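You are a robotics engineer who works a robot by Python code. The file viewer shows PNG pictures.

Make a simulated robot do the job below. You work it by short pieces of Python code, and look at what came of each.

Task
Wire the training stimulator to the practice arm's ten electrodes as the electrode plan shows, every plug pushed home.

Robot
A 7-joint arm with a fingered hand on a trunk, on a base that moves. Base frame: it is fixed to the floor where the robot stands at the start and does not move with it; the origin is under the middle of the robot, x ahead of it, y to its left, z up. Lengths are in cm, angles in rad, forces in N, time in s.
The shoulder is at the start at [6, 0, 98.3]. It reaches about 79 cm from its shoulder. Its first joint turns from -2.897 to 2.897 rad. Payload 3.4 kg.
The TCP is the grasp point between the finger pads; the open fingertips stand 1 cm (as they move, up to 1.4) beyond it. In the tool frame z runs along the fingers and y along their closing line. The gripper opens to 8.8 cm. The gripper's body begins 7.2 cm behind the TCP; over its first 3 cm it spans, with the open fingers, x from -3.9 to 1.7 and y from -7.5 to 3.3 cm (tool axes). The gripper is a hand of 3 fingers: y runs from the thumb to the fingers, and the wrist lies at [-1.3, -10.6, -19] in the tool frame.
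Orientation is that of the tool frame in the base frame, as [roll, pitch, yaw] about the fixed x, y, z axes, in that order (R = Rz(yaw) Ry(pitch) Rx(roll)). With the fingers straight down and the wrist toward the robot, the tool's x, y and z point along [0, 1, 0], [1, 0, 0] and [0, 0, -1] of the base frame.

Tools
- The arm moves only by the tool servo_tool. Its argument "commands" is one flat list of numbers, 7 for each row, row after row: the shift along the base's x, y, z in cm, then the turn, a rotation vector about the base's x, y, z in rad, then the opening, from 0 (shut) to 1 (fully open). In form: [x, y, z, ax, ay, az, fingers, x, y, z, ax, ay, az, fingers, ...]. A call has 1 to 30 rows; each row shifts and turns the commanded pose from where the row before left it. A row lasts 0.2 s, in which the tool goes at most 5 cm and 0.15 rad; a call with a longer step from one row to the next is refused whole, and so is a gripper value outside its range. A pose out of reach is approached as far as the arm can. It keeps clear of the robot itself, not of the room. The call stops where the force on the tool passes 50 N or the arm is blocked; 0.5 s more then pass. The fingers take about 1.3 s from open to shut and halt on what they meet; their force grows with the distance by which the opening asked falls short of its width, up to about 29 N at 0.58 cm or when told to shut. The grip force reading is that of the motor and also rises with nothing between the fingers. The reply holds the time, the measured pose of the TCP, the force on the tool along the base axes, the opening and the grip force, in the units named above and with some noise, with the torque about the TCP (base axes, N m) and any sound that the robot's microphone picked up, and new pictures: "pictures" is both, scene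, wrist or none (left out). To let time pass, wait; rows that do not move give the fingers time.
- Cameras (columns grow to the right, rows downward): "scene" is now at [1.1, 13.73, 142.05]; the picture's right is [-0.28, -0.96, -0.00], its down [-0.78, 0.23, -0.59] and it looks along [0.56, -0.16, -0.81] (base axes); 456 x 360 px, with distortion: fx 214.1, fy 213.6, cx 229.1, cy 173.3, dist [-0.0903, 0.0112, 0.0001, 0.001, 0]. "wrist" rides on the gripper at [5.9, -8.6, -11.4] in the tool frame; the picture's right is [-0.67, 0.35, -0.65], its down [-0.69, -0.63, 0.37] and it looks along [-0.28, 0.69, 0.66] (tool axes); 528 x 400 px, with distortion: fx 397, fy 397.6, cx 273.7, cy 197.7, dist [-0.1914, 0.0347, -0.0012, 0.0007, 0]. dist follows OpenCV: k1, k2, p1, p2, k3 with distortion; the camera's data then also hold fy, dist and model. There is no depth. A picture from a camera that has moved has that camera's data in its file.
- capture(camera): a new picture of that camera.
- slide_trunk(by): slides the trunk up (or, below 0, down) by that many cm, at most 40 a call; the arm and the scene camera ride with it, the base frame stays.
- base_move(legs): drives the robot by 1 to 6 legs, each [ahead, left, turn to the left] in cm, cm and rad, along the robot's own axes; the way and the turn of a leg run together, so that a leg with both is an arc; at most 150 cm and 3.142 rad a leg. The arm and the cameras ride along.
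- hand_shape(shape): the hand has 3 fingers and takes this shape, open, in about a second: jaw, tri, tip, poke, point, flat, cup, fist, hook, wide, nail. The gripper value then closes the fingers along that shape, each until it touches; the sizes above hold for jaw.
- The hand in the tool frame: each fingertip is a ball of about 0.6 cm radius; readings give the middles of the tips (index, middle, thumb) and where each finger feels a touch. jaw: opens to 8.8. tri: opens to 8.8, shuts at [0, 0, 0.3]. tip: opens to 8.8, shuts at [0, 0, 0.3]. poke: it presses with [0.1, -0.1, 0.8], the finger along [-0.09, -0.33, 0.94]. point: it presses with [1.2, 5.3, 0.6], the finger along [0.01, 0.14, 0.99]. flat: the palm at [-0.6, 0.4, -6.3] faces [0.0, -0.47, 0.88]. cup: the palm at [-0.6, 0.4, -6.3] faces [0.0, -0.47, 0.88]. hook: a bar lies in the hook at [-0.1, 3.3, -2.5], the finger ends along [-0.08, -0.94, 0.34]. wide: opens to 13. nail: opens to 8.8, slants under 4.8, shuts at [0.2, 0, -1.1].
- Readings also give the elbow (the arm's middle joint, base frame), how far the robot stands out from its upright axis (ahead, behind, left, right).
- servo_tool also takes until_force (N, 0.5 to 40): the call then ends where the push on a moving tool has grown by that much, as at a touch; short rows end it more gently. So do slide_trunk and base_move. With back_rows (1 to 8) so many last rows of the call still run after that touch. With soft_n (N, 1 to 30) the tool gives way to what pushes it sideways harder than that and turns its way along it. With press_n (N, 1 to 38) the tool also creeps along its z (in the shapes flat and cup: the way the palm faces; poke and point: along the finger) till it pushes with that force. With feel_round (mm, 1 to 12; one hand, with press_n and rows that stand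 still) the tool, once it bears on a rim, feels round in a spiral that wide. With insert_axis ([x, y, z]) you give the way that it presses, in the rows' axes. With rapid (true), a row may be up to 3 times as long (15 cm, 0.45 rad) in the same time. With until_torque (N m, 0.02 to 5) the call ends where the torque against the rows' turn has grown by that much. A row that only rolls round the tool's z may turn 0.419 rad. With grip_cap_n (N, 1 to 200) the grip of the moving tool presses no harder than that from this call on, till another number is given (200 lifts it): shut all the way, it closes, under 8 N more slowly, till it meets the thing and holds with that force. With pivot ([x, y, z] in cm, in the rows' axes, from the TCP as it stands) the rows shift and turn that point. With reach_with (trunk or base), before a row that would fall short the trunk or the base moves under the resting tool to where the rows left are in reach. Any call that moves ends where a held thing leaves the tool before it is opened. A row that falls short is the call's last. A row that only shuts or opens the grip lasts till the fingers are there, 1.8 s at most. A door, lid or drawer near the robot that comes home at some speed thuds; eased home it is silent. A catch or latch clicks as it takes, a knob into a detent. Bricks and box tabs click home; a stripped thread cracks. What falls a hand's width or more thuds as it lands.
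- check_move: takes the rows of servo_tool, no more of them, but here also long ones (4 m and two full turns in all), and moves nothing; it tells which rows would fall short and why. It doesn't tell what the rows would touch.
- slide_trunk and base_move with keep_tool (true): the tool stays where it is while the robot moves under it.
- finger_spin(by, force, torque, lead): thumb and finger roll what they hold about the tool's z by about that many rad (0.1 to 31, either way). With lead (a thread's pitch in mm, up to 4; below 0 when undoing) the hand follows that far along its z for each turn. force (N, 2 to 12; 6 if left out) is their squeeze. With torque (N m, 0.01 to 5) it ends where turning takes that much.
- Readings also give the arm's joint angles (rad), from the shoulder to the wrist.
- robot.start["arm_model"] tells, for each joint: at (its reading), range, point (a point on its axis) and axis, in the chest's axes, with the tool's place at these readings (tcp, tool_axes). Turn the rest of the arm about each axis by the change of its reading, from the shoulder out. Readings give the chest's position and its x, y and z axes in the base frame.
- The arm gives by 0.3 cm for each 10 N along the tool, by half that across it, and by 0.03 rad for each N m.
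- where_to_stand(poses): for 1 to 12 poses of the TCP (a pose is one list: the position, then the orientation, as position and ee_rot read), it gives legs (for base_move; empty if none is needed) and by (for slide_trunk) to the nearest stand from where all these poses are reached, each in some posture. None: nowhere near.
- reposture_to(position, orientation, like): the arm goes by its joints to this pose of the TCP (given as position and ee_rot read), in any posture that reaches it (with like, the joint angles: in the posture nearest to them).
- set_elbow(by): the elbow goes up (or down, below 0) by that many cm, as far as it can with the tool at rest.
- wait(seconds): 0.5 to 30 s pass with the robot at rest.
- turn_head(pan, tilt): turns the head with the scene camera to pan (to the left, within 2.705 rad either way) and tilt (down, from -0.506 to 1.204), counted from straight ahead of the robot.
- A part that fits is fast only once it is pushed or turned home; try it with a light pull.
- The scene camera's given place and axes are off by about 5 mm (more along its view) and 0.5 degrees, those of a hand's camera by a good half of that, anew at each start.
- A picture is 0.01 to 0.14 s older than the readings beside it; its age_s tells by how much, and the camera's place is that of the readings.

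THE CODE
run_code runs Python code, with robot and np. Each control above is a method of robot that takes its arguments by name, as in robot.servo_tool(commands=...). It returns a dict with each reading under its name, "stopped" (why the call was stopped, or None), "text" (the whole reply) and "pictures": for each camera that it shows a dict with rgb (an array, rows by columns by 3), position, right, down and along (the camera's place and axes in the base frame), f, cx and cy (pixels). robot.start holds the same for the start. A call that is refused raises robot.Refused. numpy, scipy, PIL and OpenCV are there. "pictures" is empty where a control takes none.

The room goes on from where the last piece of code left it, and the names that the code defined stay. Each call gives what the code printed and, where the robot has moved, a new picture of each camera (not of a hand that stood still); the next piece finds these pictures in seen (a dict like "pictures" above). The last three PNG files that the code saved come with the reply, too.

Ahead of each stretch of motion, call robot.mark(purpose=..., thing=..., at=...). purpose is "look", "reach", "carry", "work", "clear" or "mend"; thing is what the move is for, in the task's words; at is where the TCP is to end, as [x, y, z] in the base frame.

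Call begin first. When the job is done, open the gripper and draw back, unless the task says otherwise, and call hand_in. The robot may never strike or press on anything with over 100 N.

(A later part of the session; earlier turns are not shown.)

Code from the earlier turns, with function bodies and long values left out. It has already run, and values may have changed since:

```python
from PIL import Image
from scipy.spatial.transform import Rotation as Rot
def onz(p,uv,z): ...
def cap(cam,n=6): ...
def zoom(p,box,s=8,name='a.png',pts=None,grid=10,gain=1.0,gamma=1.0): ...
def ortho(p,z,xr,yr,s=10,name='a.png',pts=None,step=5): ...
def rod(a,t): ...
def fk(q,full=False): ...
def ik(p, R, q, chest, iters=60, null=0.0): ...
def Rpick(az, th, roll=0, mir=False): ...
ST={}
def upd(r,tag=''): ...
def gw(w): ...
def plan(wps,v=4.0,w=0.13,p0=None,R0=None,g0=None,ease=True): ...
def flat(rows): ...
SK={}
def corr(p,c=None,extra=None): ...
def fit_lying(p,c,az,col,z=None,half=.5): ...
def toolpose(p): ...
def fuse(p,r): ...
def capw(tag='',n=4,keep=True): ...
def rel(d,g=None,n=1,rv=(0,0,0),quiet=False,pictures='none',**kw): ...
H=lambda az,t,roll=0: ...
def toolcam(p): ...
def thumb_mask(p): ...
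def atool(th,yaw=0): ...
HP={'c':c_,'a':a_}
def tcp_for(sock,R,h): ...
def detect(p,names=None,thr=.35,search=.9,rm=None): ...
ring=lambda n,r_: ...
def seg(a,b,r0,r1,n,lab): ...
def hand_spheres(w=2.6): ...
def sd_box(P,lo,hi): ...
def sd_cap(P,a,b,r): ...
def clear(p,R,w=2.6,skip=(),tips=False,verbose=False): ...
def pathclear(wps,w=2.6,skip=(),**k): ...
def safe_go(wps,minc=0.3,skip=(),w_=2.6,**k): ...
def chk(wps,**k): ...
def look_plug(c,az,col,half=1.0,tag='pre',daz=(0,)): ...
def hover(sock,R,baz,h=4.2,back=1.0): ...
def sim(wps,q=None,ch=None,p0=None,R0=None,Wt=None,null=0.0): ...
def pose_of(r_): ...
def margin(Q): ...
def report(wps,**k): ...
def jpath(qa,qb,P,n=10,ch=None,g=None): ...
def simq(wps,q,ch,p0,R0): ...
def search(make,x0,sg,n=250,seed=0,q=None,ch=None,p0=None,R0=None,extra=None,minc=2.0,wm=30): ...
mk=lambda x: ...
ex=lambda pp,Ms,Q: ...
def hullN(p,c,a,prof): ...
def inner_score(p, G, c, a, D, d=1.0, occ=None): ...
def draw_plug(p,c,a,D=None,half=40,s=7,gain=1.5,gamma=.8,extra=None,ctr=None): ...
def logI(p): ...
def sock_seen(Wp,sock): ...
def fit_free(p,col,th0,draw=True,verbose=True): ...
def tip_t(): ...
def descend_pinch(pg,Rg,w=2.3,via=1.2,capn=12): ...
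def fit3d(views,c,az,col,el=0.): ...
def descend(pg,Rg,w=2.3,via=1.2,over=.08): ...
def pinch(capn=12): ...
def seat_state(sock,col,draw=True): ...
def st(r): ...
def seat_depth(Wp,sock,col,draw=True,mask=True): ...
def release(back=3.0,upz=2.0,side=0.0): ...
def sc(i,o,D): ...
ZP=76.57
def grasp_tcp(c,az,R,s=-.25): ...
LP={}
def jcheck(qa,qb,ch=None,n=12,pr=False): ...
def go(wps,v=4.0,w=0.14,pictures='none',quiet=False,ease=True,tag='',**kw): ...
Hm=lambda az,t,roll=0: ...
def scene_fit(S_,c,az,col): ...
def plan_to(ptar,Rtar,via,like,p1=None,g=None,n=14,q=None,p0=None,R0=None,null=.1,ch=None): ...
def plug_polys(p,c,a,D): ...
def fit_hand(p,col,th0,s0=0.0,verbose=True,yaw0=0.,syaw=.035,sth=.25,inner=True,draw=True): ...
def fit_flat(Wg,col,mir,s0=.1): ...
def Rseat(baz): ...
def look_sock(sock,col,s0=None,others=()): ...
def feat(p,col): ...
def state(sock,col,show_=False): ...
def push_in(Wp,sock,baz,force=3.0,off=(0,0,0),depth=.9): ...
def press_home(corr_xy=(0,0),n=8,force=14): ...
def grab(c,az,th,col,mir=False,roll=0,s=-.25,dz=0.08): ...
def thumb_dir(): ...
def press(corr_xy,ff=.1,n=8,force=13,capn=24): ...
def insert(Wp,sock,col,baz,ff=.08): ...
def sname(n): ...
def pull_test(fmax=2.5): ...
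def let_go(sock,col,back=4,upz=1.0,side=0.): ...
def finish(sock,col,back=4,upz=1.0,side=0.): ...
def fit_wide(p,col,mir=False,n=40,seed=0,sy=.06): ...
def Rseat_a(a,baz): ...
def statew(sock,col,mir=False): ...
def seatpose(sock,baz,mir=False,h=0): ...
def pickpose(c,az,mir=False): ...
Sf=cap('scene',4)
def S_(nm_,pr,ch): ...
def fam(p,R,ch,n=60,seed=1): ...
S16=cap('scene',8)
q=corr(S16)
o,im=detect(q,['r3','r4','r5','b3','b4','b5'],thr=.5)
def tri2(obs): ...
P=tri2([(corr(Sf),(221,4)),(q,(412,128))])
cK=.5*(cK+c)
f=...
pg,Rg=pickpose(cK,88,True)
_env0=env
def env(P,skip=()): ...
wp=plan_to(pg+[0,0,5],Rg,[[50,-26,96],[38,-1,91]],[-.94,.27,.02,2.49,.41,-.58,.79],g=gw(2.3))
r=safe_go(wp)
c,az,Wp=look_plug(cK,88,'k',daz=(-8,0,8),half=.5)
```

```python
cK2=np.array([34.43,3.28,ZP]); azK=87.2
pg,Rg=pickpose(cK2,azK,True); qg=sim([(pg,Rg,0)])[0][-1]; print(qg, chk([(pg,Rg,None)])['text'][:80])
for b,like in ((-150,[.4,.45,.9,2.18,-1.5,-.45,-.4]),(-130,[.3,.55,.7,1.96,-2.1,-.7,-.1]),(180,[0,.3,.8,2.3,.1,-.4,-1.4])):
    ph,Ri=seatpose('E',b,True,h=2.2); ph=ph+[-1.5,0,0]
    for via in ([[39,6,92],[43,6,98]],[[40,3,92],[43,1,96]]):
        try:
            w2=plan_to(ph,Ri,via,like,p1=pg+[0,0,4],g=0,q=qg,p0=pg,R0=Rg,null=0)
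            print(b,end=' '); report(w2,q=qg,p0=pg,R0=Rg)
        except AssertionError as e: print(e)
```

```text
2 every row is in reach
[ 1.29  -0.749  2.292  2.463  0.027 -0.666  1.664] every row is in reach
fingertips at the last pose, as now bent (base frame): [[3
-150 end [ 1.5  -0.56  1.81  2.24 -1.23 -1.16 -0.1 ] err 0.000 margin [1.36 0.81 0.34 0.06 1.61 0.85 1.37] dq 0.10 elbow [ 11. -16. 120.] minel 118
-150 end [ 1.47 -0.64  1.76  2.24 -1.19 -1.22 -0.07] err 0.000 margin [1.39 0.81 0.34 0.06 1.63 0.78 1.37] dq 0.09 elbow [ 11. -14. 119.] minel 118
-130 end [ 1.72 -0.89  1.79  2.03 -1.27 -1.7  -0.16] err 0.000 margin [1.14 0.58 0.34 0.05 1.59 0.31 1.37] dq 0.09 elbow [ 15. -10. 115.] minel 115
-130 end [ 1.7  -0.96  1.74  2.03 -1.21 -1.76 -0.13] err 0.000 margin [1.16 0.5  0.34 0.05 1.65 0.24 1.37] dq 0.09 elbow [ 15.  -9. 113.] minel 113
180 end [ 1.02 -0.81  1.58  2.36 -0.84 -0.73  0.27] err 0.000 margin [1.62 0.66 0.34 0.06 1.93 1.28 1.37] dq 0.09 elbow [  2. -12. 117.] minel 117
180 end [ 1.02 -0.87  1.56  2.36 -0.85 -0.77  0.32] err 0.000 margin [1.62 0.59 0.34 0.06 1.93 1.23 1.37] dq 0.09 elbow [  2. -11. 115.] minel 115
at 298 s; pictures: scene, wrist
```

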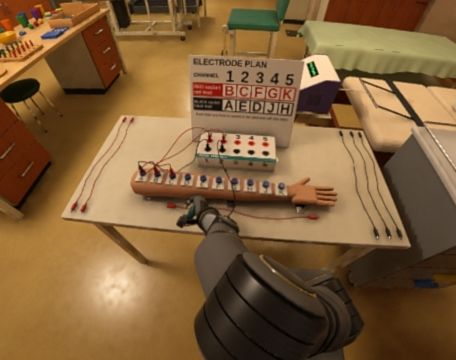

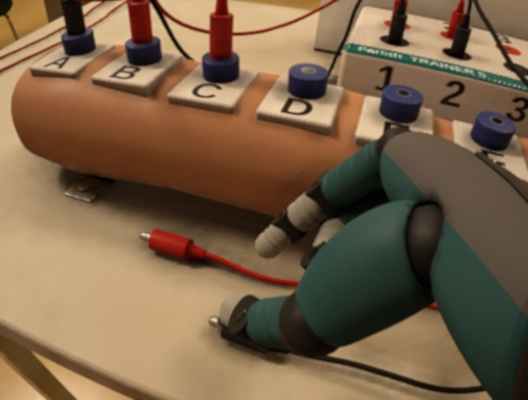

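```python
def grab(c,az,th,col,mir=False,roll=0,s=-.25,dz=0.08,capn=10):
    Rg=Rpick(az,th,roll,mir); pg=grasp_tcp(c,az,Rg,s)+[0,0,dz]
    r=descend(pg,Rg,over=0.0)
    if ST['p'][2]>pg[2]+.45: raise RuntimeError('stopped high')
    if r['wrist_force'][2]>1.5 or r['stopped']: r=rel((0,0,.12),n=1,quiet=True)
    r=pinch(capn); t=r.get('touch')
    if (not t) or (not t[0]) or (not t[2]) or t[0][2]>.8 or t[2][2]>.8 or r['wrist_force'][2]>2.5:
        r=upd(robot.servo_tool(commands=flat([[0,0,.17,0,0,0,0],[0,0,0,0,0,0,0]]),pictures='none')); t=r.get('touch'); print('eased',r['grip_width'],r['grasp_force'],r['fingertips'],t)
    Wg=capw('grip',keep=False); c_,a_,im=fit_flat(Wg,col,mir); im.save('b.png')
    mid=(Wg['tips'][0]+Wg['tips'][2])/2; HP.update(c=c_,a=a_,s_=float((c_-mid)@a_))
    d=Wg['tips'][0][1]-Wg['tips'][2][1]
    if not(t and t[0] and t[2] and 1.7<d<2.35): raise RuntimeError('poor grip %s'%d)
    return Rg,pg
cc,aa,fv=fit_lying(corr(Wp),np.r_[38.2,9.7,ZP],np.radians(90),'r',half=1.0); print('R5l',cc,np.degrees(aa),fv); LP['R5l']=(cc,np.degrees(aa))
Rg,pg=grab(cK2,azK,42,'k',mir=True)
baz=-140; Ri=Rseat(baz); ph=tcp_for('E',Ri,2.2)+[-1.5,0,0]
wp=plan_to(ph,Ri,[[38,9,94],[42,12,107],[43,3,99]],[.3,.5,.8,2.07,-1.8,-.6,-.25],p1=ST['p']+[0,0,4],g=0,null=0)
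report(wp); print(pathclear(wp,.8)); chk(wp)
```

```text
R5l [38.312  9.603 76.57 ] 89.42888658444573 -110.57163100083291
down err [ 0.005 -0.13  -0.012] F [0.2, 0.3, 0.8] None False
pinch w 0.81 gf 4.5 F [-0.9, 0.2, -0.4] [[0.07, 0.81, 0.36], [-0.74, -0.31, -4.16], [-0.08, -1.14, 0.15]] [[0.14, 0.55, 0.36], None, [-0.07, -0.8, 0.2]]
in hand: s 0.54 n 0.18 y 0.01 th 137.9 yaw -2.7 score 50.8 c [ 0.279 -0.179  0.751] tip [ 1.788 -0.274  2.114]
end [ 1.77 -0.52  2.    2.12 -1.42 -1.3  -0.1 ] err 0.000 margin [1.09 0.83 0.33 0.05 1.41 0.71 1.4 ] dq 0.11 elbow [ 15. -17. 121.] minel 118
[(3.4, 1, 'parm', 'idx'), (4.1, 2, 'pads', 'idx'), (4.1, 3, 'pads', 'idx')]
22 every row is in reach
at 302 s; pictures: scene, wrist, b.png
```

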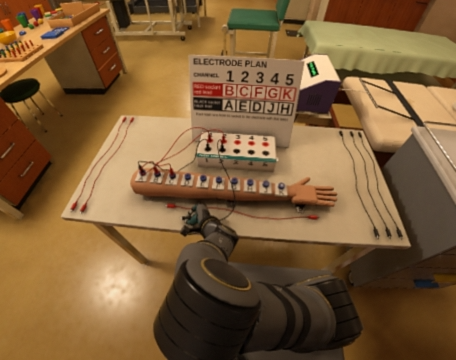

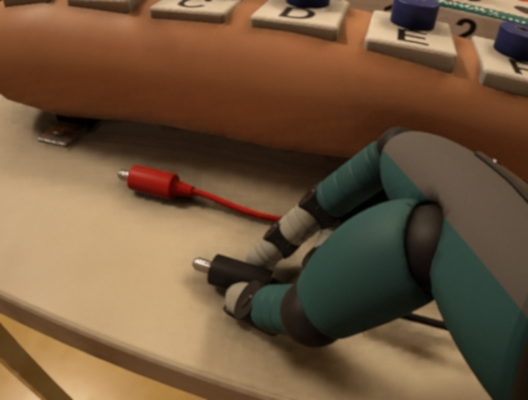

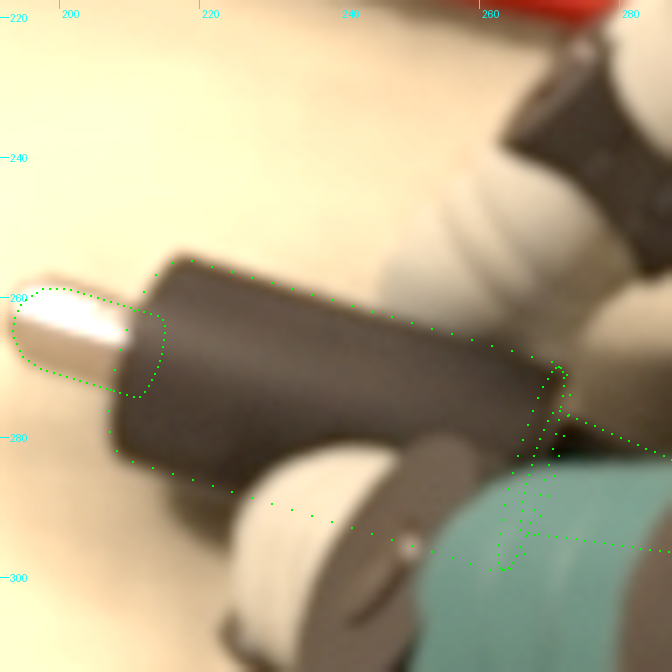

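```python
robot.mark(purpose='carry',thing='black lead of channel 2 to electrode E',at=list(ph))
r=safe_go(wp,w_=.8)
print(r['fingertips'],r.get('touch'))
Wp=look_sock('E','k',others=('D','F'))
```

```text
22 every row is in reach
clearance [(3.4, 1, 'parm', 'idx'), (4.1, 2, 'pads', 'idx'), (4.1, 3, 'pads', 'idx')]
t 306.5 rows 21 stop None p [43.64, -1.45, 89.9] err [-0.09 -0.1  -0.15] [0.001 0.001 0.006] F [-0.6, -0.4, -0.3] w 0.88 gf 4.7 q [ 1.78 -0.52  2.    2.12 -1.42 -1.3  -0.1 ] 
[[0.13, 0.81, 0.42], [-0.67, -0.19, -4.84], [-0.08, -1.14, 0.15]] [[0.15, 0.52, 0.31], None, [0.0, -0.69, 0.23]]
in hand: s 0.51 n 0.16 y 0.03 th 145.0 yaw -2.9 score 58.7 c [ 0.354 -0.161  0.707] tip [ 2.019 -0.262  1.872]
E [0.092 0.01  0.   ]
F [0.102 0.014 0.   ]
axis [-0.092 -0.082 -0.992]
at 307 s; pictures: scene, wrist, a.png
```

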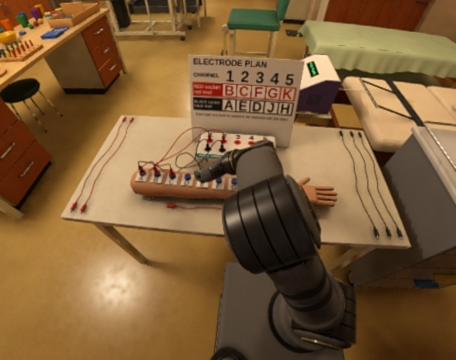

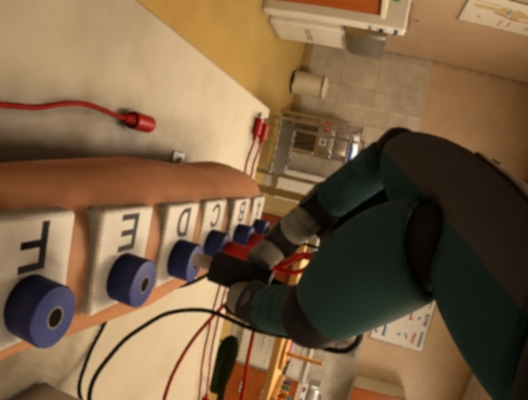

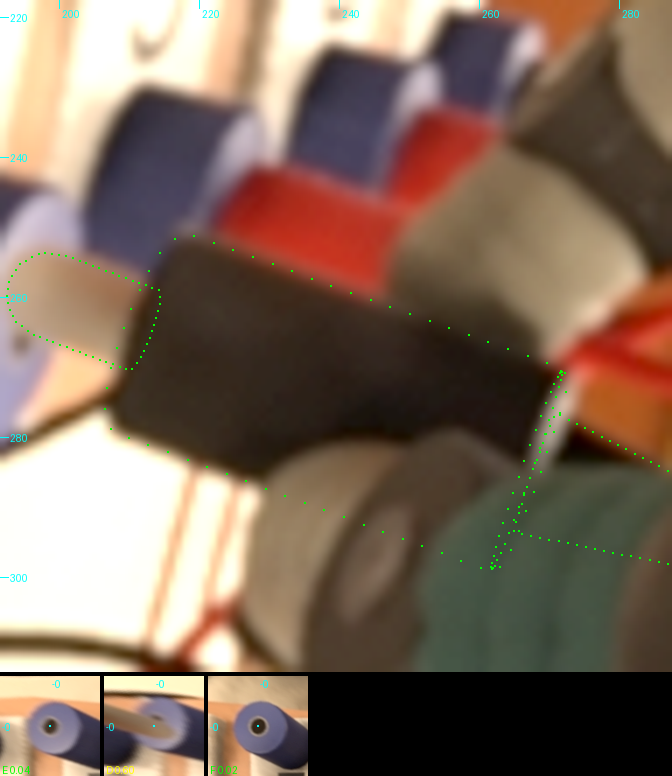

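```python
def insert(Wp,sock,col,baz,ff=.08,capn=22):
    robot.mark(purpose='work',thing='%s lead plug into %s'%('red' if col=='r' else 'black',sname(sock)),at=list(tcp_for(sock,Rseat(baz),-.85)))
    r=push_in(Wp,sock,baz); snapped=bool(r.get('heard')); s=state(sock,col); s['im'].save('a.png')
    if not snapped:
        if s['pin'][2]>-.1 or np.linalg.norm(s['pin'][:2])>.3: print('NOT IN MOUTH'); return False,s
        e=-.65*s['c'][:2]; print('corr',e.round(2))
        r=press(e,ff,capn=capn); snapped=bool(r.get('heard')); s=state(sock,col); s['im'].save('a.png')
    return snapped,s
ok,s=insert(Wp,'E','k',baz,ff=.15); print(ok)
```

```text
touch: stopped in row 12: 
  pin [ 0.07  0.1  -0.22] rear [0.1  0.17] s 0.42 th 146 yaw -3 dTCP [ 0.    0.01 -0.27] F [-0.7, -1.1, -0.6] gf 6.6 thumb x 0.06 
corr [-0.06 -0.09]
press: no stop snap
  pin [ 0.11  0.25 -0.82] rear [-0.2   0.05] s 0.33 th 139 yaw -4 dTCP [-0.13 -0.05 -1.12] F [-0.7, 0.7, 10.2] gf 22.1 thumb x -0.08 snap
True
at 312 s; pictures: scene, wrist, a.png
```

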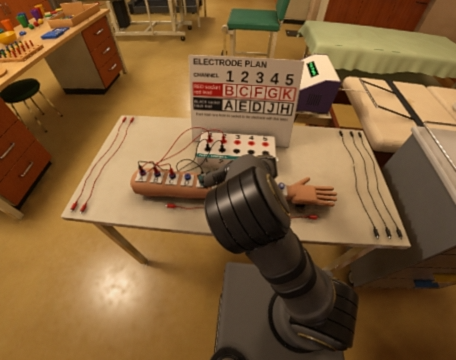

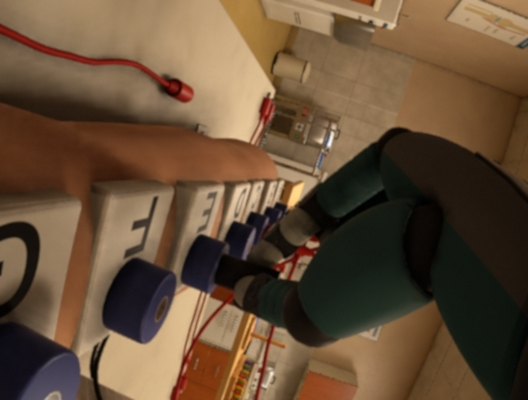

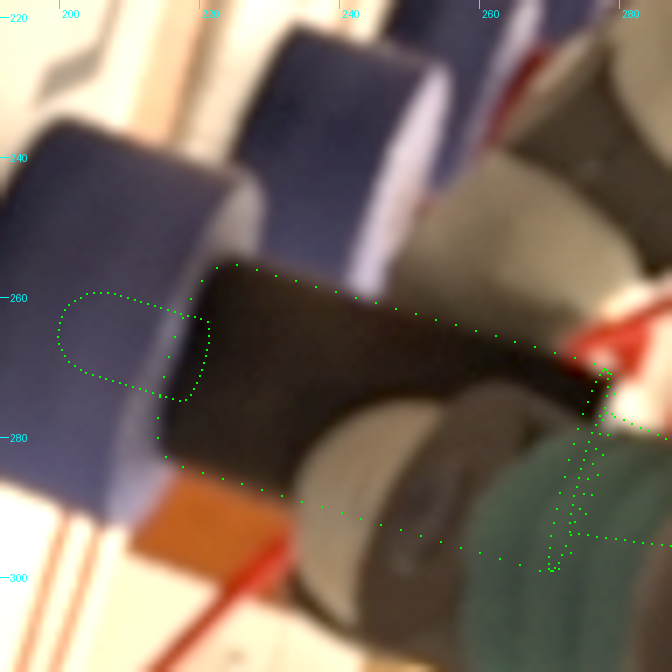

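```python
W=finish('E','k',back=4,upz=1.5)
S17=cap('scene',8); zoom(S17,[120,110,300,230],7,'b.png')
print(ST['p'],ST['q'],ST['ch'])
```

```text
pull [-1.6] dTCP [-0.02 -0.1  -0.85] 
E gap -0.06 score 36.3
released [42.79, -3.76, 90.81] [0.2, -0.2, 0.4] None None
E gap 0.02 score 48.0
[42.835 -3.738 90.729] [ 1.749 -0.456  1.936  2.257 -1.361 -1.344 -0.304] [  2.99  -30.18   98.61    0.001]
at 316 s; pictures: scene, wrist, a.png, b.png
```

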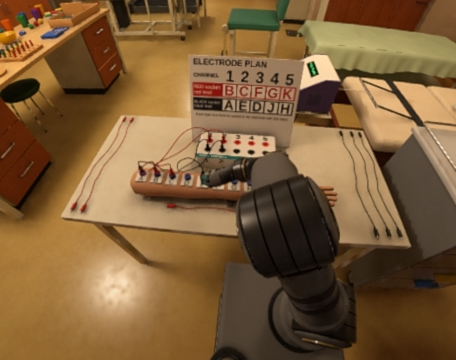

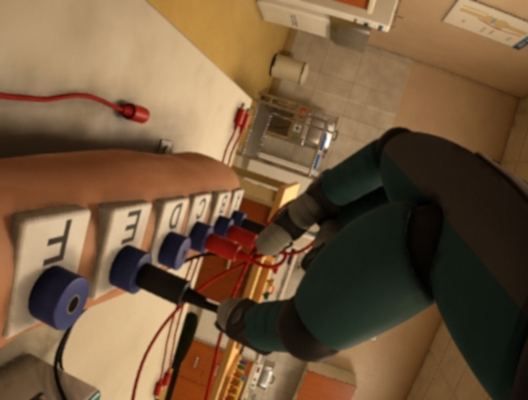

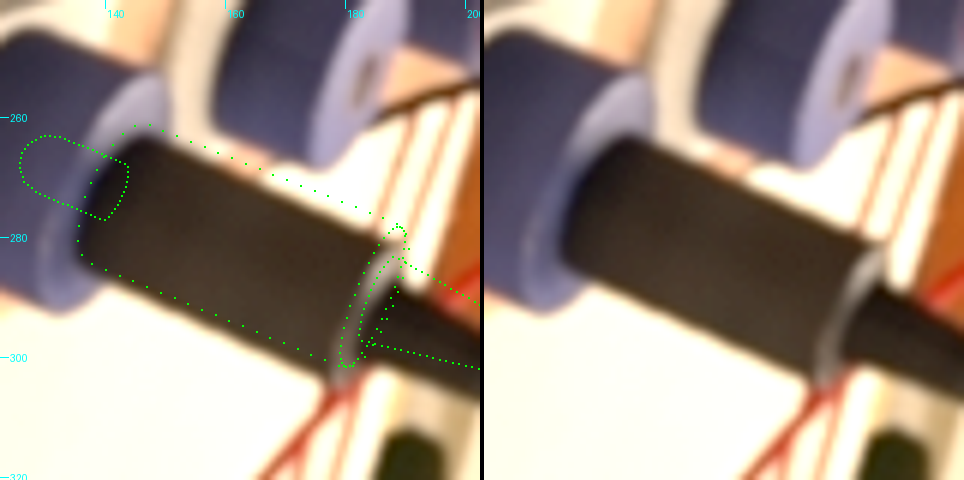

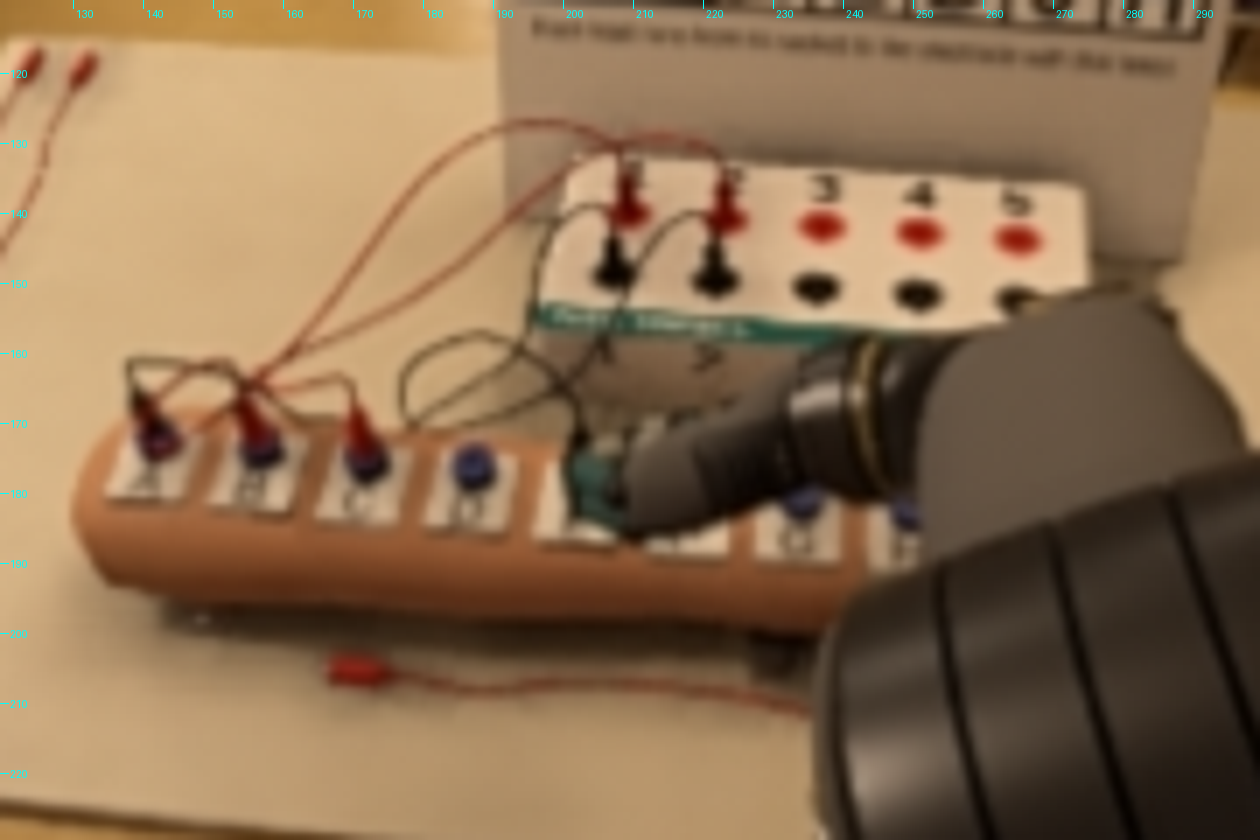

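```python
cK,azK=LP['K1n']; pg,Rg=pickpose(cK,azK)
def fam2(p,R,ch,q3s=(0,),n=30,seed=1):
    rs=np.random.RandomState(seed); out=[]; ch=np.array(ch,float)
    w=p+R@np.array([-1.3,-10.6,-19])-(ch[:3]+[6,0,0]); q1=-np.arctan2(w[1],w[0])
    for q3 in q3s:
        res=[]
        for i in range(n):
            q0=np.array([q1+q3*.9,.6,q3,2.0,rs.uniform(-2.7,2.7),rs.uniform(-1.6,1.6),rs.uniform(-2.9,2.9)])
            q,e=ik(p,R,q0,ch,60,0.)
            if e<2e-3 and q[1]>-.3: res.append(q)
        res.sort(key=lambda q:abs(q[2]-q3)); keep=[]
        for q in res:
            if abs(q[2]-q3)<.6 and not any(np.sign(q[5])==np.sign(o[5]) and abs(q[6]-o[6])<2 and abs(q[4]-o[4])<2 for o in keep): keep.append(q)
        out+=keep
    return out
def tryplans(ptar,Rtar,via,q3s=(0,.8),p1=None,g=None,q=None,p0=None,R0=None,ch=None,w_=2.6):
    ch_=ST['ch'] if ch is None else ch; out=[]
    for like in fam2(ptar,Rtar,ch_,q3s):
        wp=plan_to(ptar,Rtar,via,like,p1=p1,g=g,q=q,p0=p0,R0=R0,null=0,ch=ch)
        k={a:b for a,b in dict(q=q,p0=p0,R0=R0,ch=ch).items() if b is not None}
        n=len(plan(wp,p0=p0,R0=R0)[0]); print(len(out),like.round(1),'rows',n,'clr',pathclear(wp,w_,p0=p0,R0=R0)[0],end='\n    '); Q=report(wp,**k); out.append((wp,Q[-1]))
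    return out
o1=tryplans(pg+[0,0,5],Rg,[[42,-20,97],[37,-50,94]],p1=ST['p']+[-1.5,-2,2],g=gw(2.3))
```

```text
0 [ 0.4  0.5 -0.1  1.9  2.2 -1.1 -1.7] rows 34 clr (4.8, 1, 'plugs', 'idx')
    end [ 2.86 -0.77  2.22  1.87  2.81 -0.82 -2.09] err 0.461 margin [0.   0.58 0.   0.   0.05 0.   0.91] dq 0.34 elbow [ 29. -27. 116.] minel 113
1 [ 0.4  0.5 -0.1  1.9 -0.9  1.1  1.4] rows 32 clr (4.9, 1, 'plugs', 'idx')
    end [ 2.59 -1.47  1.53  1.89 -2.17 -1.05  3.  ] err 0.451 margin [0.27 0.   0.73 0.   0.62 0.71 0.  ] dq 0.29 elbow [ 33. -20. 101.] minel 101
2 [ 1.2  0.7  0.8  1.9  1.8 -1.4 -1.5] rows 35 clr (4.8, 1, 'plugs', 'idx')
    end [ 2.86 -0.77  2.22  1.87  2.81 -0.82 -2.09] err 0.671 margin [0.   0.21 0.   0.   0.05 0.   0.91] dq 0.81 elbow [ 29. -27. 116.] minel 104
3 [ 1.2  0.7  0.8  1.9 -1.3  1.4  1.6] rows 32 clr (4.8, 1, 'plugs', 'idx')
    end [ 2.59 -1.47  1.53  1.89 -2.17 -1.05  3.  ] err 0.335 margin [0.27 0.   0.74 0.   0.68 0.71 0.  ] dq 0.30 elbow [ 33. -20. 101.] minel 101
at 316 s; pictures: none, as the robot has not moved
```

```python
def fkw(q,ch=None):
    ch=ST['ch'] if ch is None else np.array(ch,float); p,R=fk(q)[:2]; Rz=rod([0,0,1],ch[3]); return ch[:3]+Rz@p,Rz@R
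print(fkw(ST['q'])[0],ST['p'])
for h in (6,):
  for like in fam2(pg+[0,0,h],Rg,ST['ch'],(0,.6)):
    print(like.round(2)); 
    P=[fkw(ST['q']+(like-ST['q'])*t) for t in np.linspace(0,1,11)]
    print([p.round(0).tolist() for p,R in P]); print([clear(p,R,2.6) for p,R in P])
    qg=sim([(pg,Rg,0)],q=like,p0=pg+[0,0,h],R0=Rg)[0][-1]
    ph,Ri=seatpose('b3',-90,h=4.2)
    o=tryplans(ph,Ri,[[38,-50,93],[48,-28,101],[57,-15,96]],q3s=(0,),p1=pg+[0,0,4],g=0,q=qg,p0=pg,R0=Rg,w_=.8)
```

```text
[42.88  -3.701 90.694] [42.835 -3.738 90.729]
[ 0.45  0.5  -0.06  1.87  2.2  -1.08 -1.71]
[[43.0, -4.0, 91.0], [51.0, -5.0, 103.0], [56.0, -12.0, 115.0], [58.0, -23.0, 123.0], [58.0, -36.0, 125.0], [56.0, -48.0, 122.0], [53.0, -57.0, 115.0], [49.0, -63.0, 106.0], [44.0, -64.0, 96.0], [39.0, -63.0, 89.0], [35.0, -60.0, 83.0]]
[2.8, 9.0, 9.0, 9.0, 9.0, 9.0, 9.0, 9.0, 9.0, 9.0, 6.4]
0 [-0.   0.6  0.   1.8  1.8  0.7 -1.1] rows 20 clr (3.0, 1, 'phand', 'cam')
    end [-2.28 -1.13 -1.9   1.77  2.56 -0.1  -2.58] err 0.010 margin [0.58 0.33 0.64 0.26 0.   0.96 0.42] dq 0.36 elbow [ 27. -46. 109.] minel 109
1 [-0.   0.6  0.   1.8 -1.4 -0.7  2. ] rows 29 clr (3.0, 1, 'phand', 'cam')
    end [-0.18  0.6  -0.16  1.77 -1.3  -0.76  2.07] err 0.828 margin [2.42 0.84 2.34 0.   0.68 0.79 0.93] dq 0.11 elbow [ 26. -28. 118.] minel 118
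[ 0.41  0.51 -0.1   1.87 -0.92  1.07  1.42]
[[43.0, -4.0, 91.0], [49.0, -7.0, 95.0], [54.0, -13.0, 99.0], [58.0, -20.0, 102.0], [59.0, -28.0, 102.0], [59.0, -36.0, 100.0], [57.0, -44.0, 96.0], [54.0, -50.0, 91.0], [48.0, -54.0, 87.0], [42.0, -58.0, 84.0], [35.0, -60.0, 83.0]]
[2.8, 6.4, 9.0, 9.0, 9.0, 9.0, 9.0, 8.9, 6.2, 7.2, 6.4]
0 [-0.   0.6  0.   1.8  1.8  0.7 -1.1] rows 21 clr (3.0, 1, 'phand', 'cam')
    end [ 0.63  0.8   0.86  1.77  1.4   0.29 -1.11] err 0.000 margin [2.23 1.26 1.7  0.69 1.46 0.53 1.49] dq 0.25 elbow [ 27. -40. 115.] minel 115
1 [-0.   0.6  0.   1.8 -1.4 -0.7  2. ] rows 20 clr (3.0, 1, 'phand', 'cam')
    end [-0.48  0.66 -0.52  1.77  1.95  0.92 -1.  ] err 0.000 margin [2.12 1.06 1.92 0.26 0.91 0.97 1.49] dq 0.46 elbow [ 26. -23. 117.] minel 117
[ 1.04  0.6   0.64  1.87 -1.24  1.32  1.57]
[[43.0, -4.0, 91.0], [49.0, -8.0, 94.0], [54.0, -13.0, 97.0], [57.0, -20.0, 99.0], [59.0, -28.0, 100.0], [59.0, -36.0, 99.0], [57.0, -44.0, 96.0], [53.0, -50.0, 93.0], [48.0, -55.0, 89.0], [42.0, -58.0, 85.0], [35.0, -60.0, 83.0]]
[2.8, 5.4, 9.0, 9.0, 9.0, 9.0, 9.0, 9.0, 8.1, 8.3, 6.4]
0 [-0.   0.6  0.   1.8  1.8  0.7 -1.1] rows 23 clr (3.0, 1, 'phand', 'cam')
    end [ 0.84  1.09  1.21  1.77 -0.22  0.09  0.23] err 0.000 margin [1.66 0.97 1.19 0.69 1.55 0.28 1.34] dq 0.12 elbow [ 27. -46. 110.] minel 110
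1 [-0.   0.6  0.   1.8 -1.4 -0.7  2. ] rows 20 clr (3.0, 1, 'phand', 'cam')
    end [ 0.33  0.65  0.46  1.77  1.64  0.51 -1.14] err 0.000 margin [1.59 1.01 1.69 0.31 1.21 0.7  1.34] dq 0.26 elbow [ 27. -35. 118.] minel 117
[ 1.08  0.62  0.69  1.87  1.87 -1.35 -1.57]
[[43.0, -4.0, 91.0], [50.0, -4.0, 102.0], [54.0, -10.0, 113.0], [57.0, -19.0, 122.0], [58.0, -31.0, 126.0], [57.0, -44.0, 125.0], [54.0, -55.0, 119.0], [50.0, -62.0, 111.0], [45.0, -65.0, 101.0], [40.0, -64.0, 91.0], [35.0, -60.0, 83.0]]
[2.8, 9.0, 9.0, 9.0, 9.0, 9.0, 9.0, 9.0, 9.0, 9.0, 6.4]
0 [-0.   0.6  0.   1.8  1.8  0.7 -1.1] rows 20 clr (3.0, 1, 'phand', 'cam')
    end [-2.28 -1.13 -1.9   1.77  2.56 -0.1  -2.57] err 0.016 margin [0.58 0.33 0.64 0.32 0.   0.67 0.43] dq 0.31 elbow [ 27. -46. 109.] minel 109
1 [-0.   0.6  0.   1.8 -1.4 -0.7  2. ] rows 30 clr (3.0, 1, 'phand', 'cam')
    end [-2.29 -1.12 -1.91  1.77 -0.46  0.1   0.45] err 1.933 margin [0.57 0.   0.66 0.   1.02 0.67 1.48] dq 1.28 elbow [ 27. -46. 109.] minel 104
at 316 s; pictures: none, as the robot has not moved
```

```python
print(clear(pg,Rg,2.3,verbose=True))
def eul(R): return Rot.from_matrix(R).as_euler('xyz').tolist()
like=ik(pg+[0,0,5.5],Rg,np.array([.41,.51,-.1,1.87,-.92,1.07,1.42]),ST['ch'],60,0.)[0]
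robot.mark(purpose='reach',thing='plug of a black lead for channel 3',at=list(pg))
r=upd(robot.reposture_to(position=list(pg+[0,0,5.5]),orientation=eul(Rg),like=like.tolist())); print(r['t'],r['stopped'],r['position'],r['joint angles'],r['chest position'],r['wrist_force'],r.get('heard'))
c,az,Wp=look_plug(cK,azK,'k',daz=(-8,0,8))
```

```text
[(1.1, 'phand', 'cam'), (1.6, 'table', 'idx'), (14.1, 'cart', 'idx')]
319.5 None [35.47, -60.1, 82.47] [0.384, 0.517, -0.133, 1.876, -0.913, 1.051, 1.429] [2.98, -30.38, 98.65] [0.0, 0.4, 0.5] None
plug [ 34.885 -59.985  76.57 ] az 181.2 score 75.7
at 320 s; pictures: scene, wrist, a.png
```

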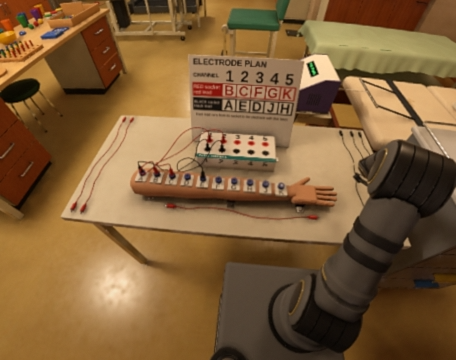

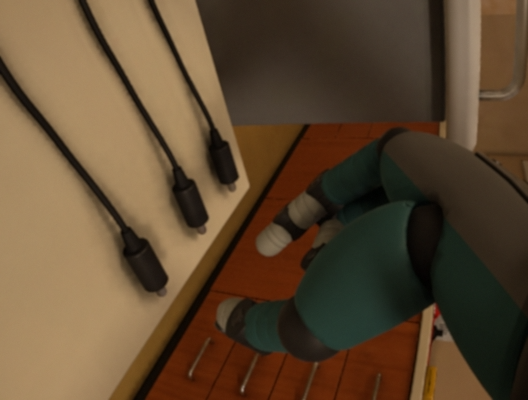

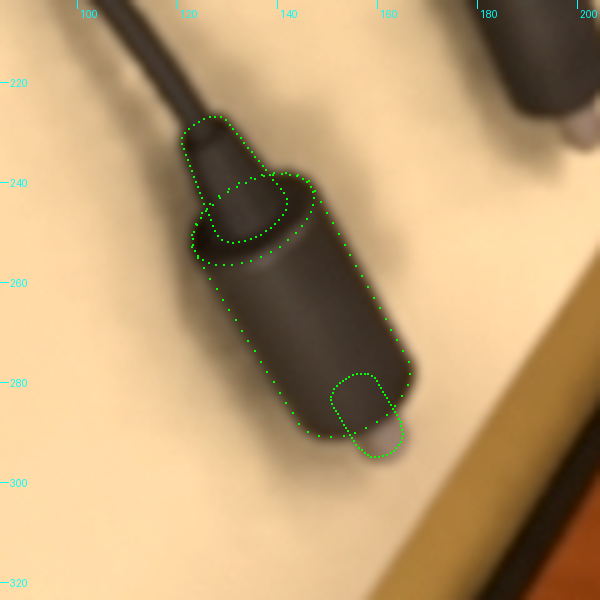

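```python
q=corr(Wp)
for nm_,c0 in (('K2n',[35,-64.4]),('K3n',[35,-68.3])):
    cc,aa,fv=fit_lying(q,np.r_[c0,ZP],np.radians(181),'k',half=1.0); print(nm_,cc,np.degrees(aa),fv); LP[nm_]=(cc,np.degrees(aa))
Rg,pg=grab(c,az,32,'k')
baz=-90; Ri=Rseat(baz); ph=hover('b3',Ri,baz,3.8,.7)
o=tryplans(ph,Ri,[[35,-57,92],[38,-42,99],[47,-23,101],[57,-15,96]],q3s=(0,.6),p1=ST['p']+[0,0,4],g=0,w_=.8)
```

```text
K2n [ 35.162 -64.412  76.57 ] 180.05820586677305 -76.65143164583685
K3n [ 35.23  -68.428  76.57 ] 179.7664289506585 -67.44897184530033
down err [-0.008  0.007 -0.016] F [0.2, -0.2, 3.4] [[0.25, 1.97, 1.0], None, [0.25, -2.13, 0.99]] False
pinch w 0.67 gf 10.2 F [-0.4, -0.2, 0.3] [[0.14, 0.78, 0.4], [-0.66, -0.3, -4.49], [-0.04, -1.22, 0.24]] [[0.03, 0.51, 0.34], None, [-0.01, -0.78, 0.18]]
in hand: s 0.02 n 0.06 y -0.00 th 32.2 yaw -0.9 score 43.9 c [ 0.069 -0.223  0.379] tip [-1.653 -0.257  1.462]
0 [-0.1  0.6 -0.   1.8 -1.3 -0.8  2. ] rows 21 clr (3.2, 1, 'phand', 'cam')
    end [-0.71  0.83 -0.85  1.78  2.14  1.13 -0.94] err 0.000 margin [1.48 0.9  1.24 0.18 0.73 0.87 1.5 ] dq 0.67 elbow [ 27. -19. 115.] minel 115
1 [-0.   0.6  0.   1.8  1.8  0.7 -1.2] rows 22 clr (3.2, 1, 'phand', 'cam')
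    end [ 0.48  0.73  0.63  1.78  1.63  0.46 -1.23] err 0.000 margin [2.25 1.33 1.93 0.7  1.24 0.49 1.5 ] dq 0.22 elbow [ 27. -38. 116.] minel 116
2 [ 0.5  0.7  0.6  1.8  1.6  0.5 -1.2] rows 23 clr (3.2, 1, 'phand', 'cam')
    end [ 0.44  0.7   0.57  1.78  1.65  0.5  -1.23] err 0.000 margin [2.21 1.35 1.99 0.67 1.21 0.54 1.5 ] dq 0.17 elbow [ 27. -37. 117.] minel 117
3 [ 0.4  0.7  0.6  1.8 -1.5 -0.5  1.9] rows 21 clr (3.2, 1, 'phand', 'cam')
    end [-0.39  0.66 -0.43  1.78  1.97  0.92 -1.07] err 0.000 margin [2.23 0.97 2.02 0.26 0.89 0.96 1.5 ] dq 0.36 elbow [ 27. -25. 117.] minel 117
at 325 s; pictures: scene, wrist, b.png
```

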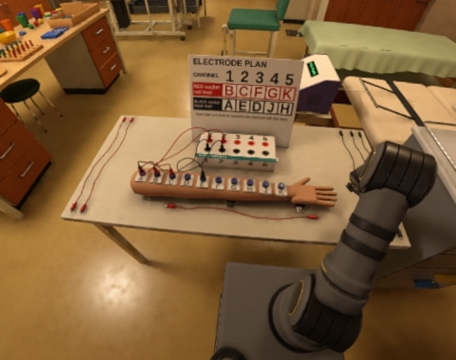

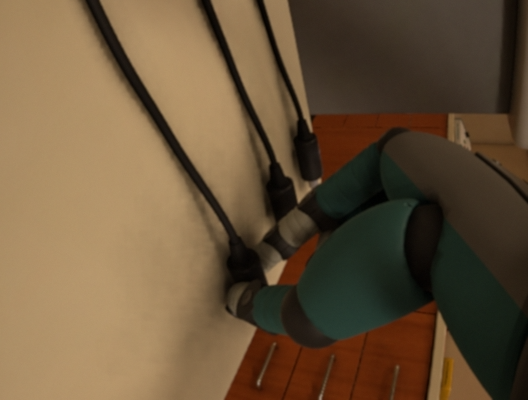

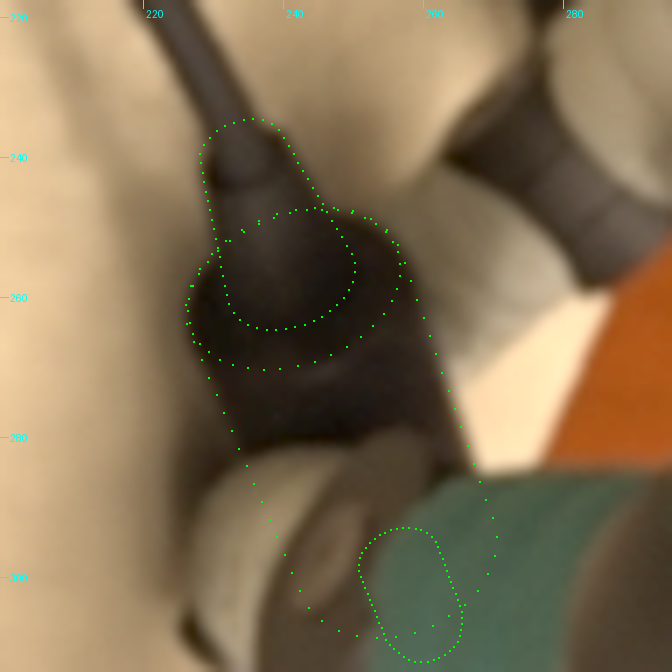

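```python
baz=-115; Ri=Rseat(baz); ph=hover('b3',Ri,baz,3.8,.7); print(clear(tcp_for('b3',Ri,-.9),Ri,2.6,verbose=True))
o=tryplans(ph,Ri,[[35,-57,92],[38,-42,99],[47,-23,101],[57,-15,96]],q3s=(0,.6),p1=ST['p']+[0,0,4],g=0,w_=.8)
```

```text
[(0.6, 'box', 'thb'), (2.1, 'pads', 'wrist'), (3.9, 'plugs', 'thb')]
0 [-0.2  0.5  0.   2.1 -0.3 -0.5  1.4] rows 21 clr (3.1, 1, 'phand', 'cam')
    end [ 0.51  0.62  0.8   2.05  0.01 -0.47  0.71] err 0.000 margin [2.36 1.02 1.76 0.33 1.95 0.96 1.5 ] dq 0.25 elbow [ 25. -37. 118.] minel 118
1 [-0.2  0.5  0.   2.1  2.8  0.5 -1.8] rows 24 clr (3.2, 1, 'phand', 'cam')
    end [ 0.01  0.47  0.25  2.05  2.86  0.51 -1.9 ] err 0.014 margin [2.09 1.38 2.08 0.38 0.   0.5  1.11] dq 0.25 elbow [ 24. -30. 120.] minel 118
2 [ 0.3  0.5  0.6  2.1 -0.1 -0.5  1. ] rows 21 clr (3.2, 1, 'phand', 'cam')
    end [-0.28  0.46 -0.08  2.05  2.78  0.54 -1.67] err 0.000 margin [2.36 1.08 2.38 0.38 0.09 0.96 1.33] dq 0.76 elbow [ 23. -27. 120.] minel 118
3 [ 0.7  0.9  1.1  2.1 -2.9  0.5 -3. ] rows 51 clr (3.2, 1, 'phand', 'cam')
    end [ 0.73  0.84  1.09  2.05 -2.86  0.51 -2.91] err 0.049 margin [2.13 1.13 1.47 0.18 0.   0.92 0.09] dq 0.18 elbow [ 26. -42. 115.] minel 115
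at 325 s; pictures: none, as the robot has not moved
```

```python
robot.mark(purpose='carry',thing='black lead to the black socket of channel 3',at=list(ph))
r=safe_go(o[0][0],w_=.8); print(r['fingertips'],r.get('touch'))
Wp=look_sock('b3','k',others=('b4',))
S18=cap('scene',8); ortho(corr(S18),ZP,(25,90),(-75,25),10,'b.png',step=5)
```

```text
21 every row is in reach
clearance [(3.1, 1, 'phand', 'cam'), (4.9, 21, 'plugs', 'thb'), (6.0, 20, 'plugs', 'thb')]
t 330.0 rows 21 stop None p [60.76, -12.14, 88.65] err [0.01 0.13 0.16] [ 0.002 -0.006  0.   ] F [0.4, 0.2, -0.8] w 0.67 gf 10.2 q [ 0.55  0.65  0.85  2.05  0.04 -0.48  0.65] 
[[0.14, 0.78, 0.4], [-0.72, -0.19, -4.94], [-0.04, -1.22, 0.24]] [[0.06, 0.52, 0.42], None, [0.03, -0.75, 0.2]]
in hand: s 0.09 n 0.08 y -0.01 th 30.6 yaw -1.3 score 102.6 c [ 0.015 -0.229  0.433] tip [-1.737 -0.275  1.467]
b3 [0.041 0.089 0.   ]
axis [-0.011 -0.022 -1.   ]
at 330 s; pictures: scene, wrist, a.png, b.png
```

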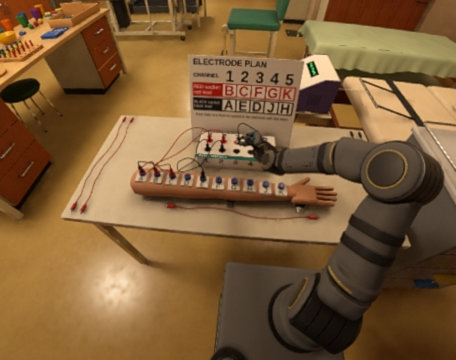

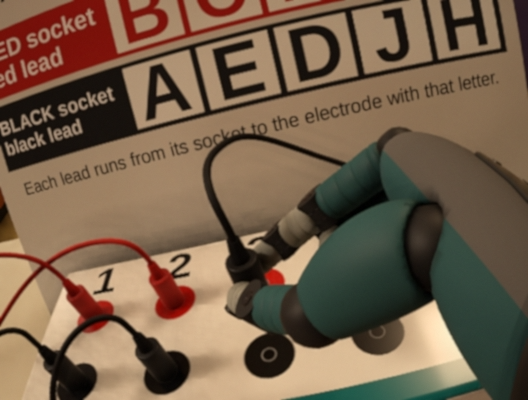

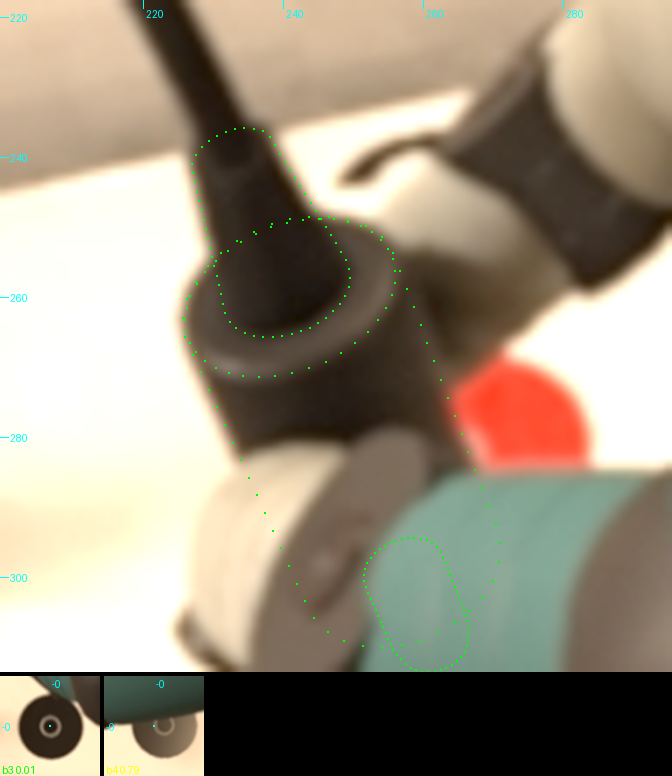

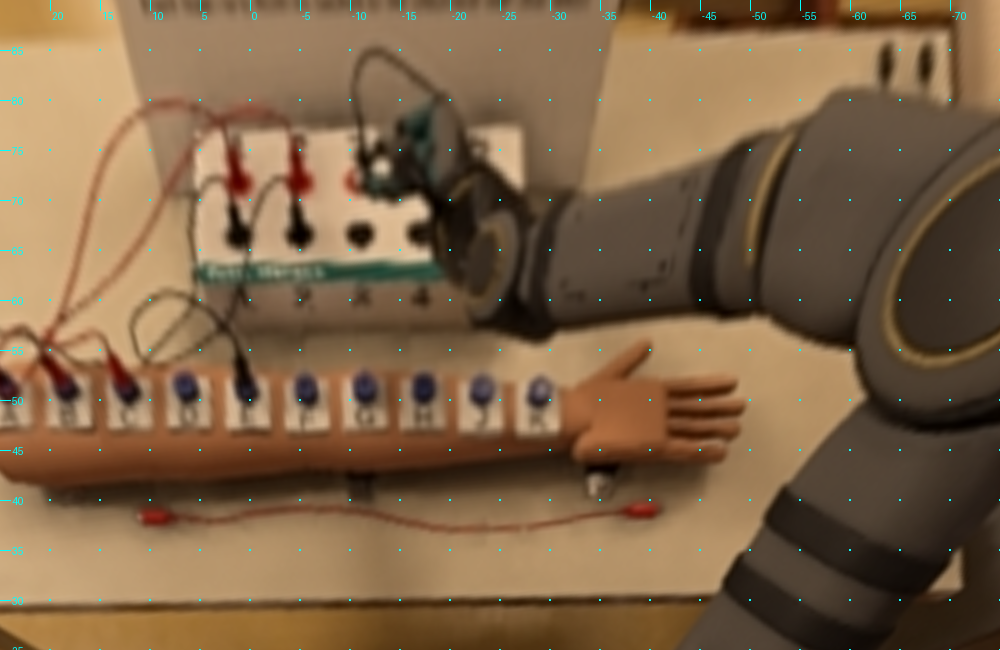

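```python
ok,s=insert(Wp,'b3','k',baz,ff=.08); print(ok)
```

```text
touch: stopped in row 9:  
  pin [-0.07  0.   -0.18] rear [0.09 0.03] s 0.14 th 29 yaw -3 dTCP [ 0.02 -0.01 -0.21] F [-1.2, 0.4, -0.5] gf 9.8 thumb x 0.12 
corr [-0.02 -0.01]
press: stopped in row 9:  snap
  pin [ 0.03 -0.13 -0.82] rear [ 0.15 -0.2 ] s 0.08 th 31 yaw -4 dTCP [ 0.07 -0.18 -0.85] F [-2.3, 0.5, -1.1] gf 21.6 thumb x 0.0 snap
True
at 336 s; pictures: scene, wrist, a.png
```

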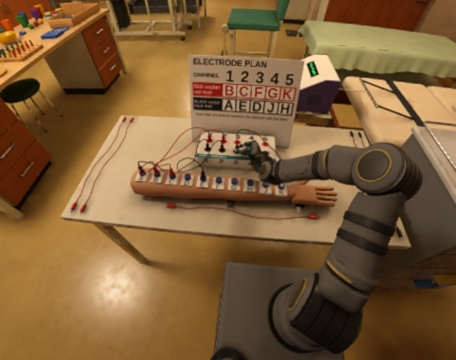

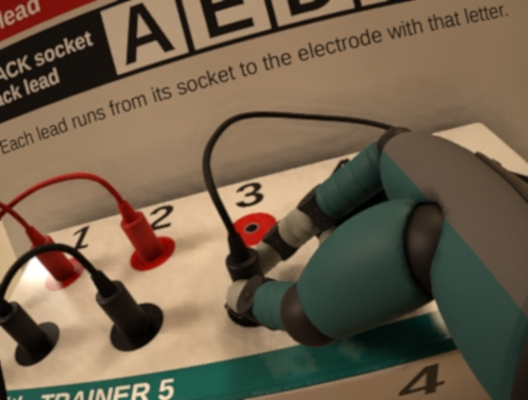

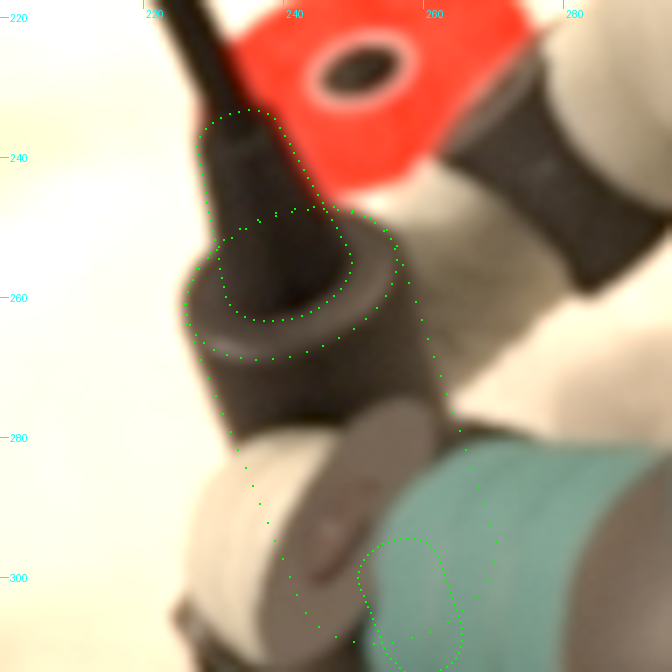

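```python
def finish(sock,col,back=4,upz=1.5,side=0.,push=False):
    if push: r=rel((0,0,-.18),n=1,quiet=True); st(r)
    r=pull_test()
    Wp=capw('pull',keep=False); g,_=seat_depth(Wp,sock,col,False)
    if r['wrist_force'][2]>-1.2 or g>.25: print('CHECK'); return None
    return let_go(sock,col,back,upz,side)
W=finish('b3','k')
S18=cap('scene',8); ortho(corr(S18),ZP,(25,90),(-75,25),10,'b.png',step=5)
```

```text
pull [-1.0, -4.3] dTCP [-0.16 -0.12 -0.8 ] 
b3 gap 0.02 score 98.2
released [59.64, -14.81, 87.45] [0.3, 0.0, -0.4] None None
b3 gap 0.12 score 72.4
at 339 s; pictures: scene, wrist, a.png, b.png
```

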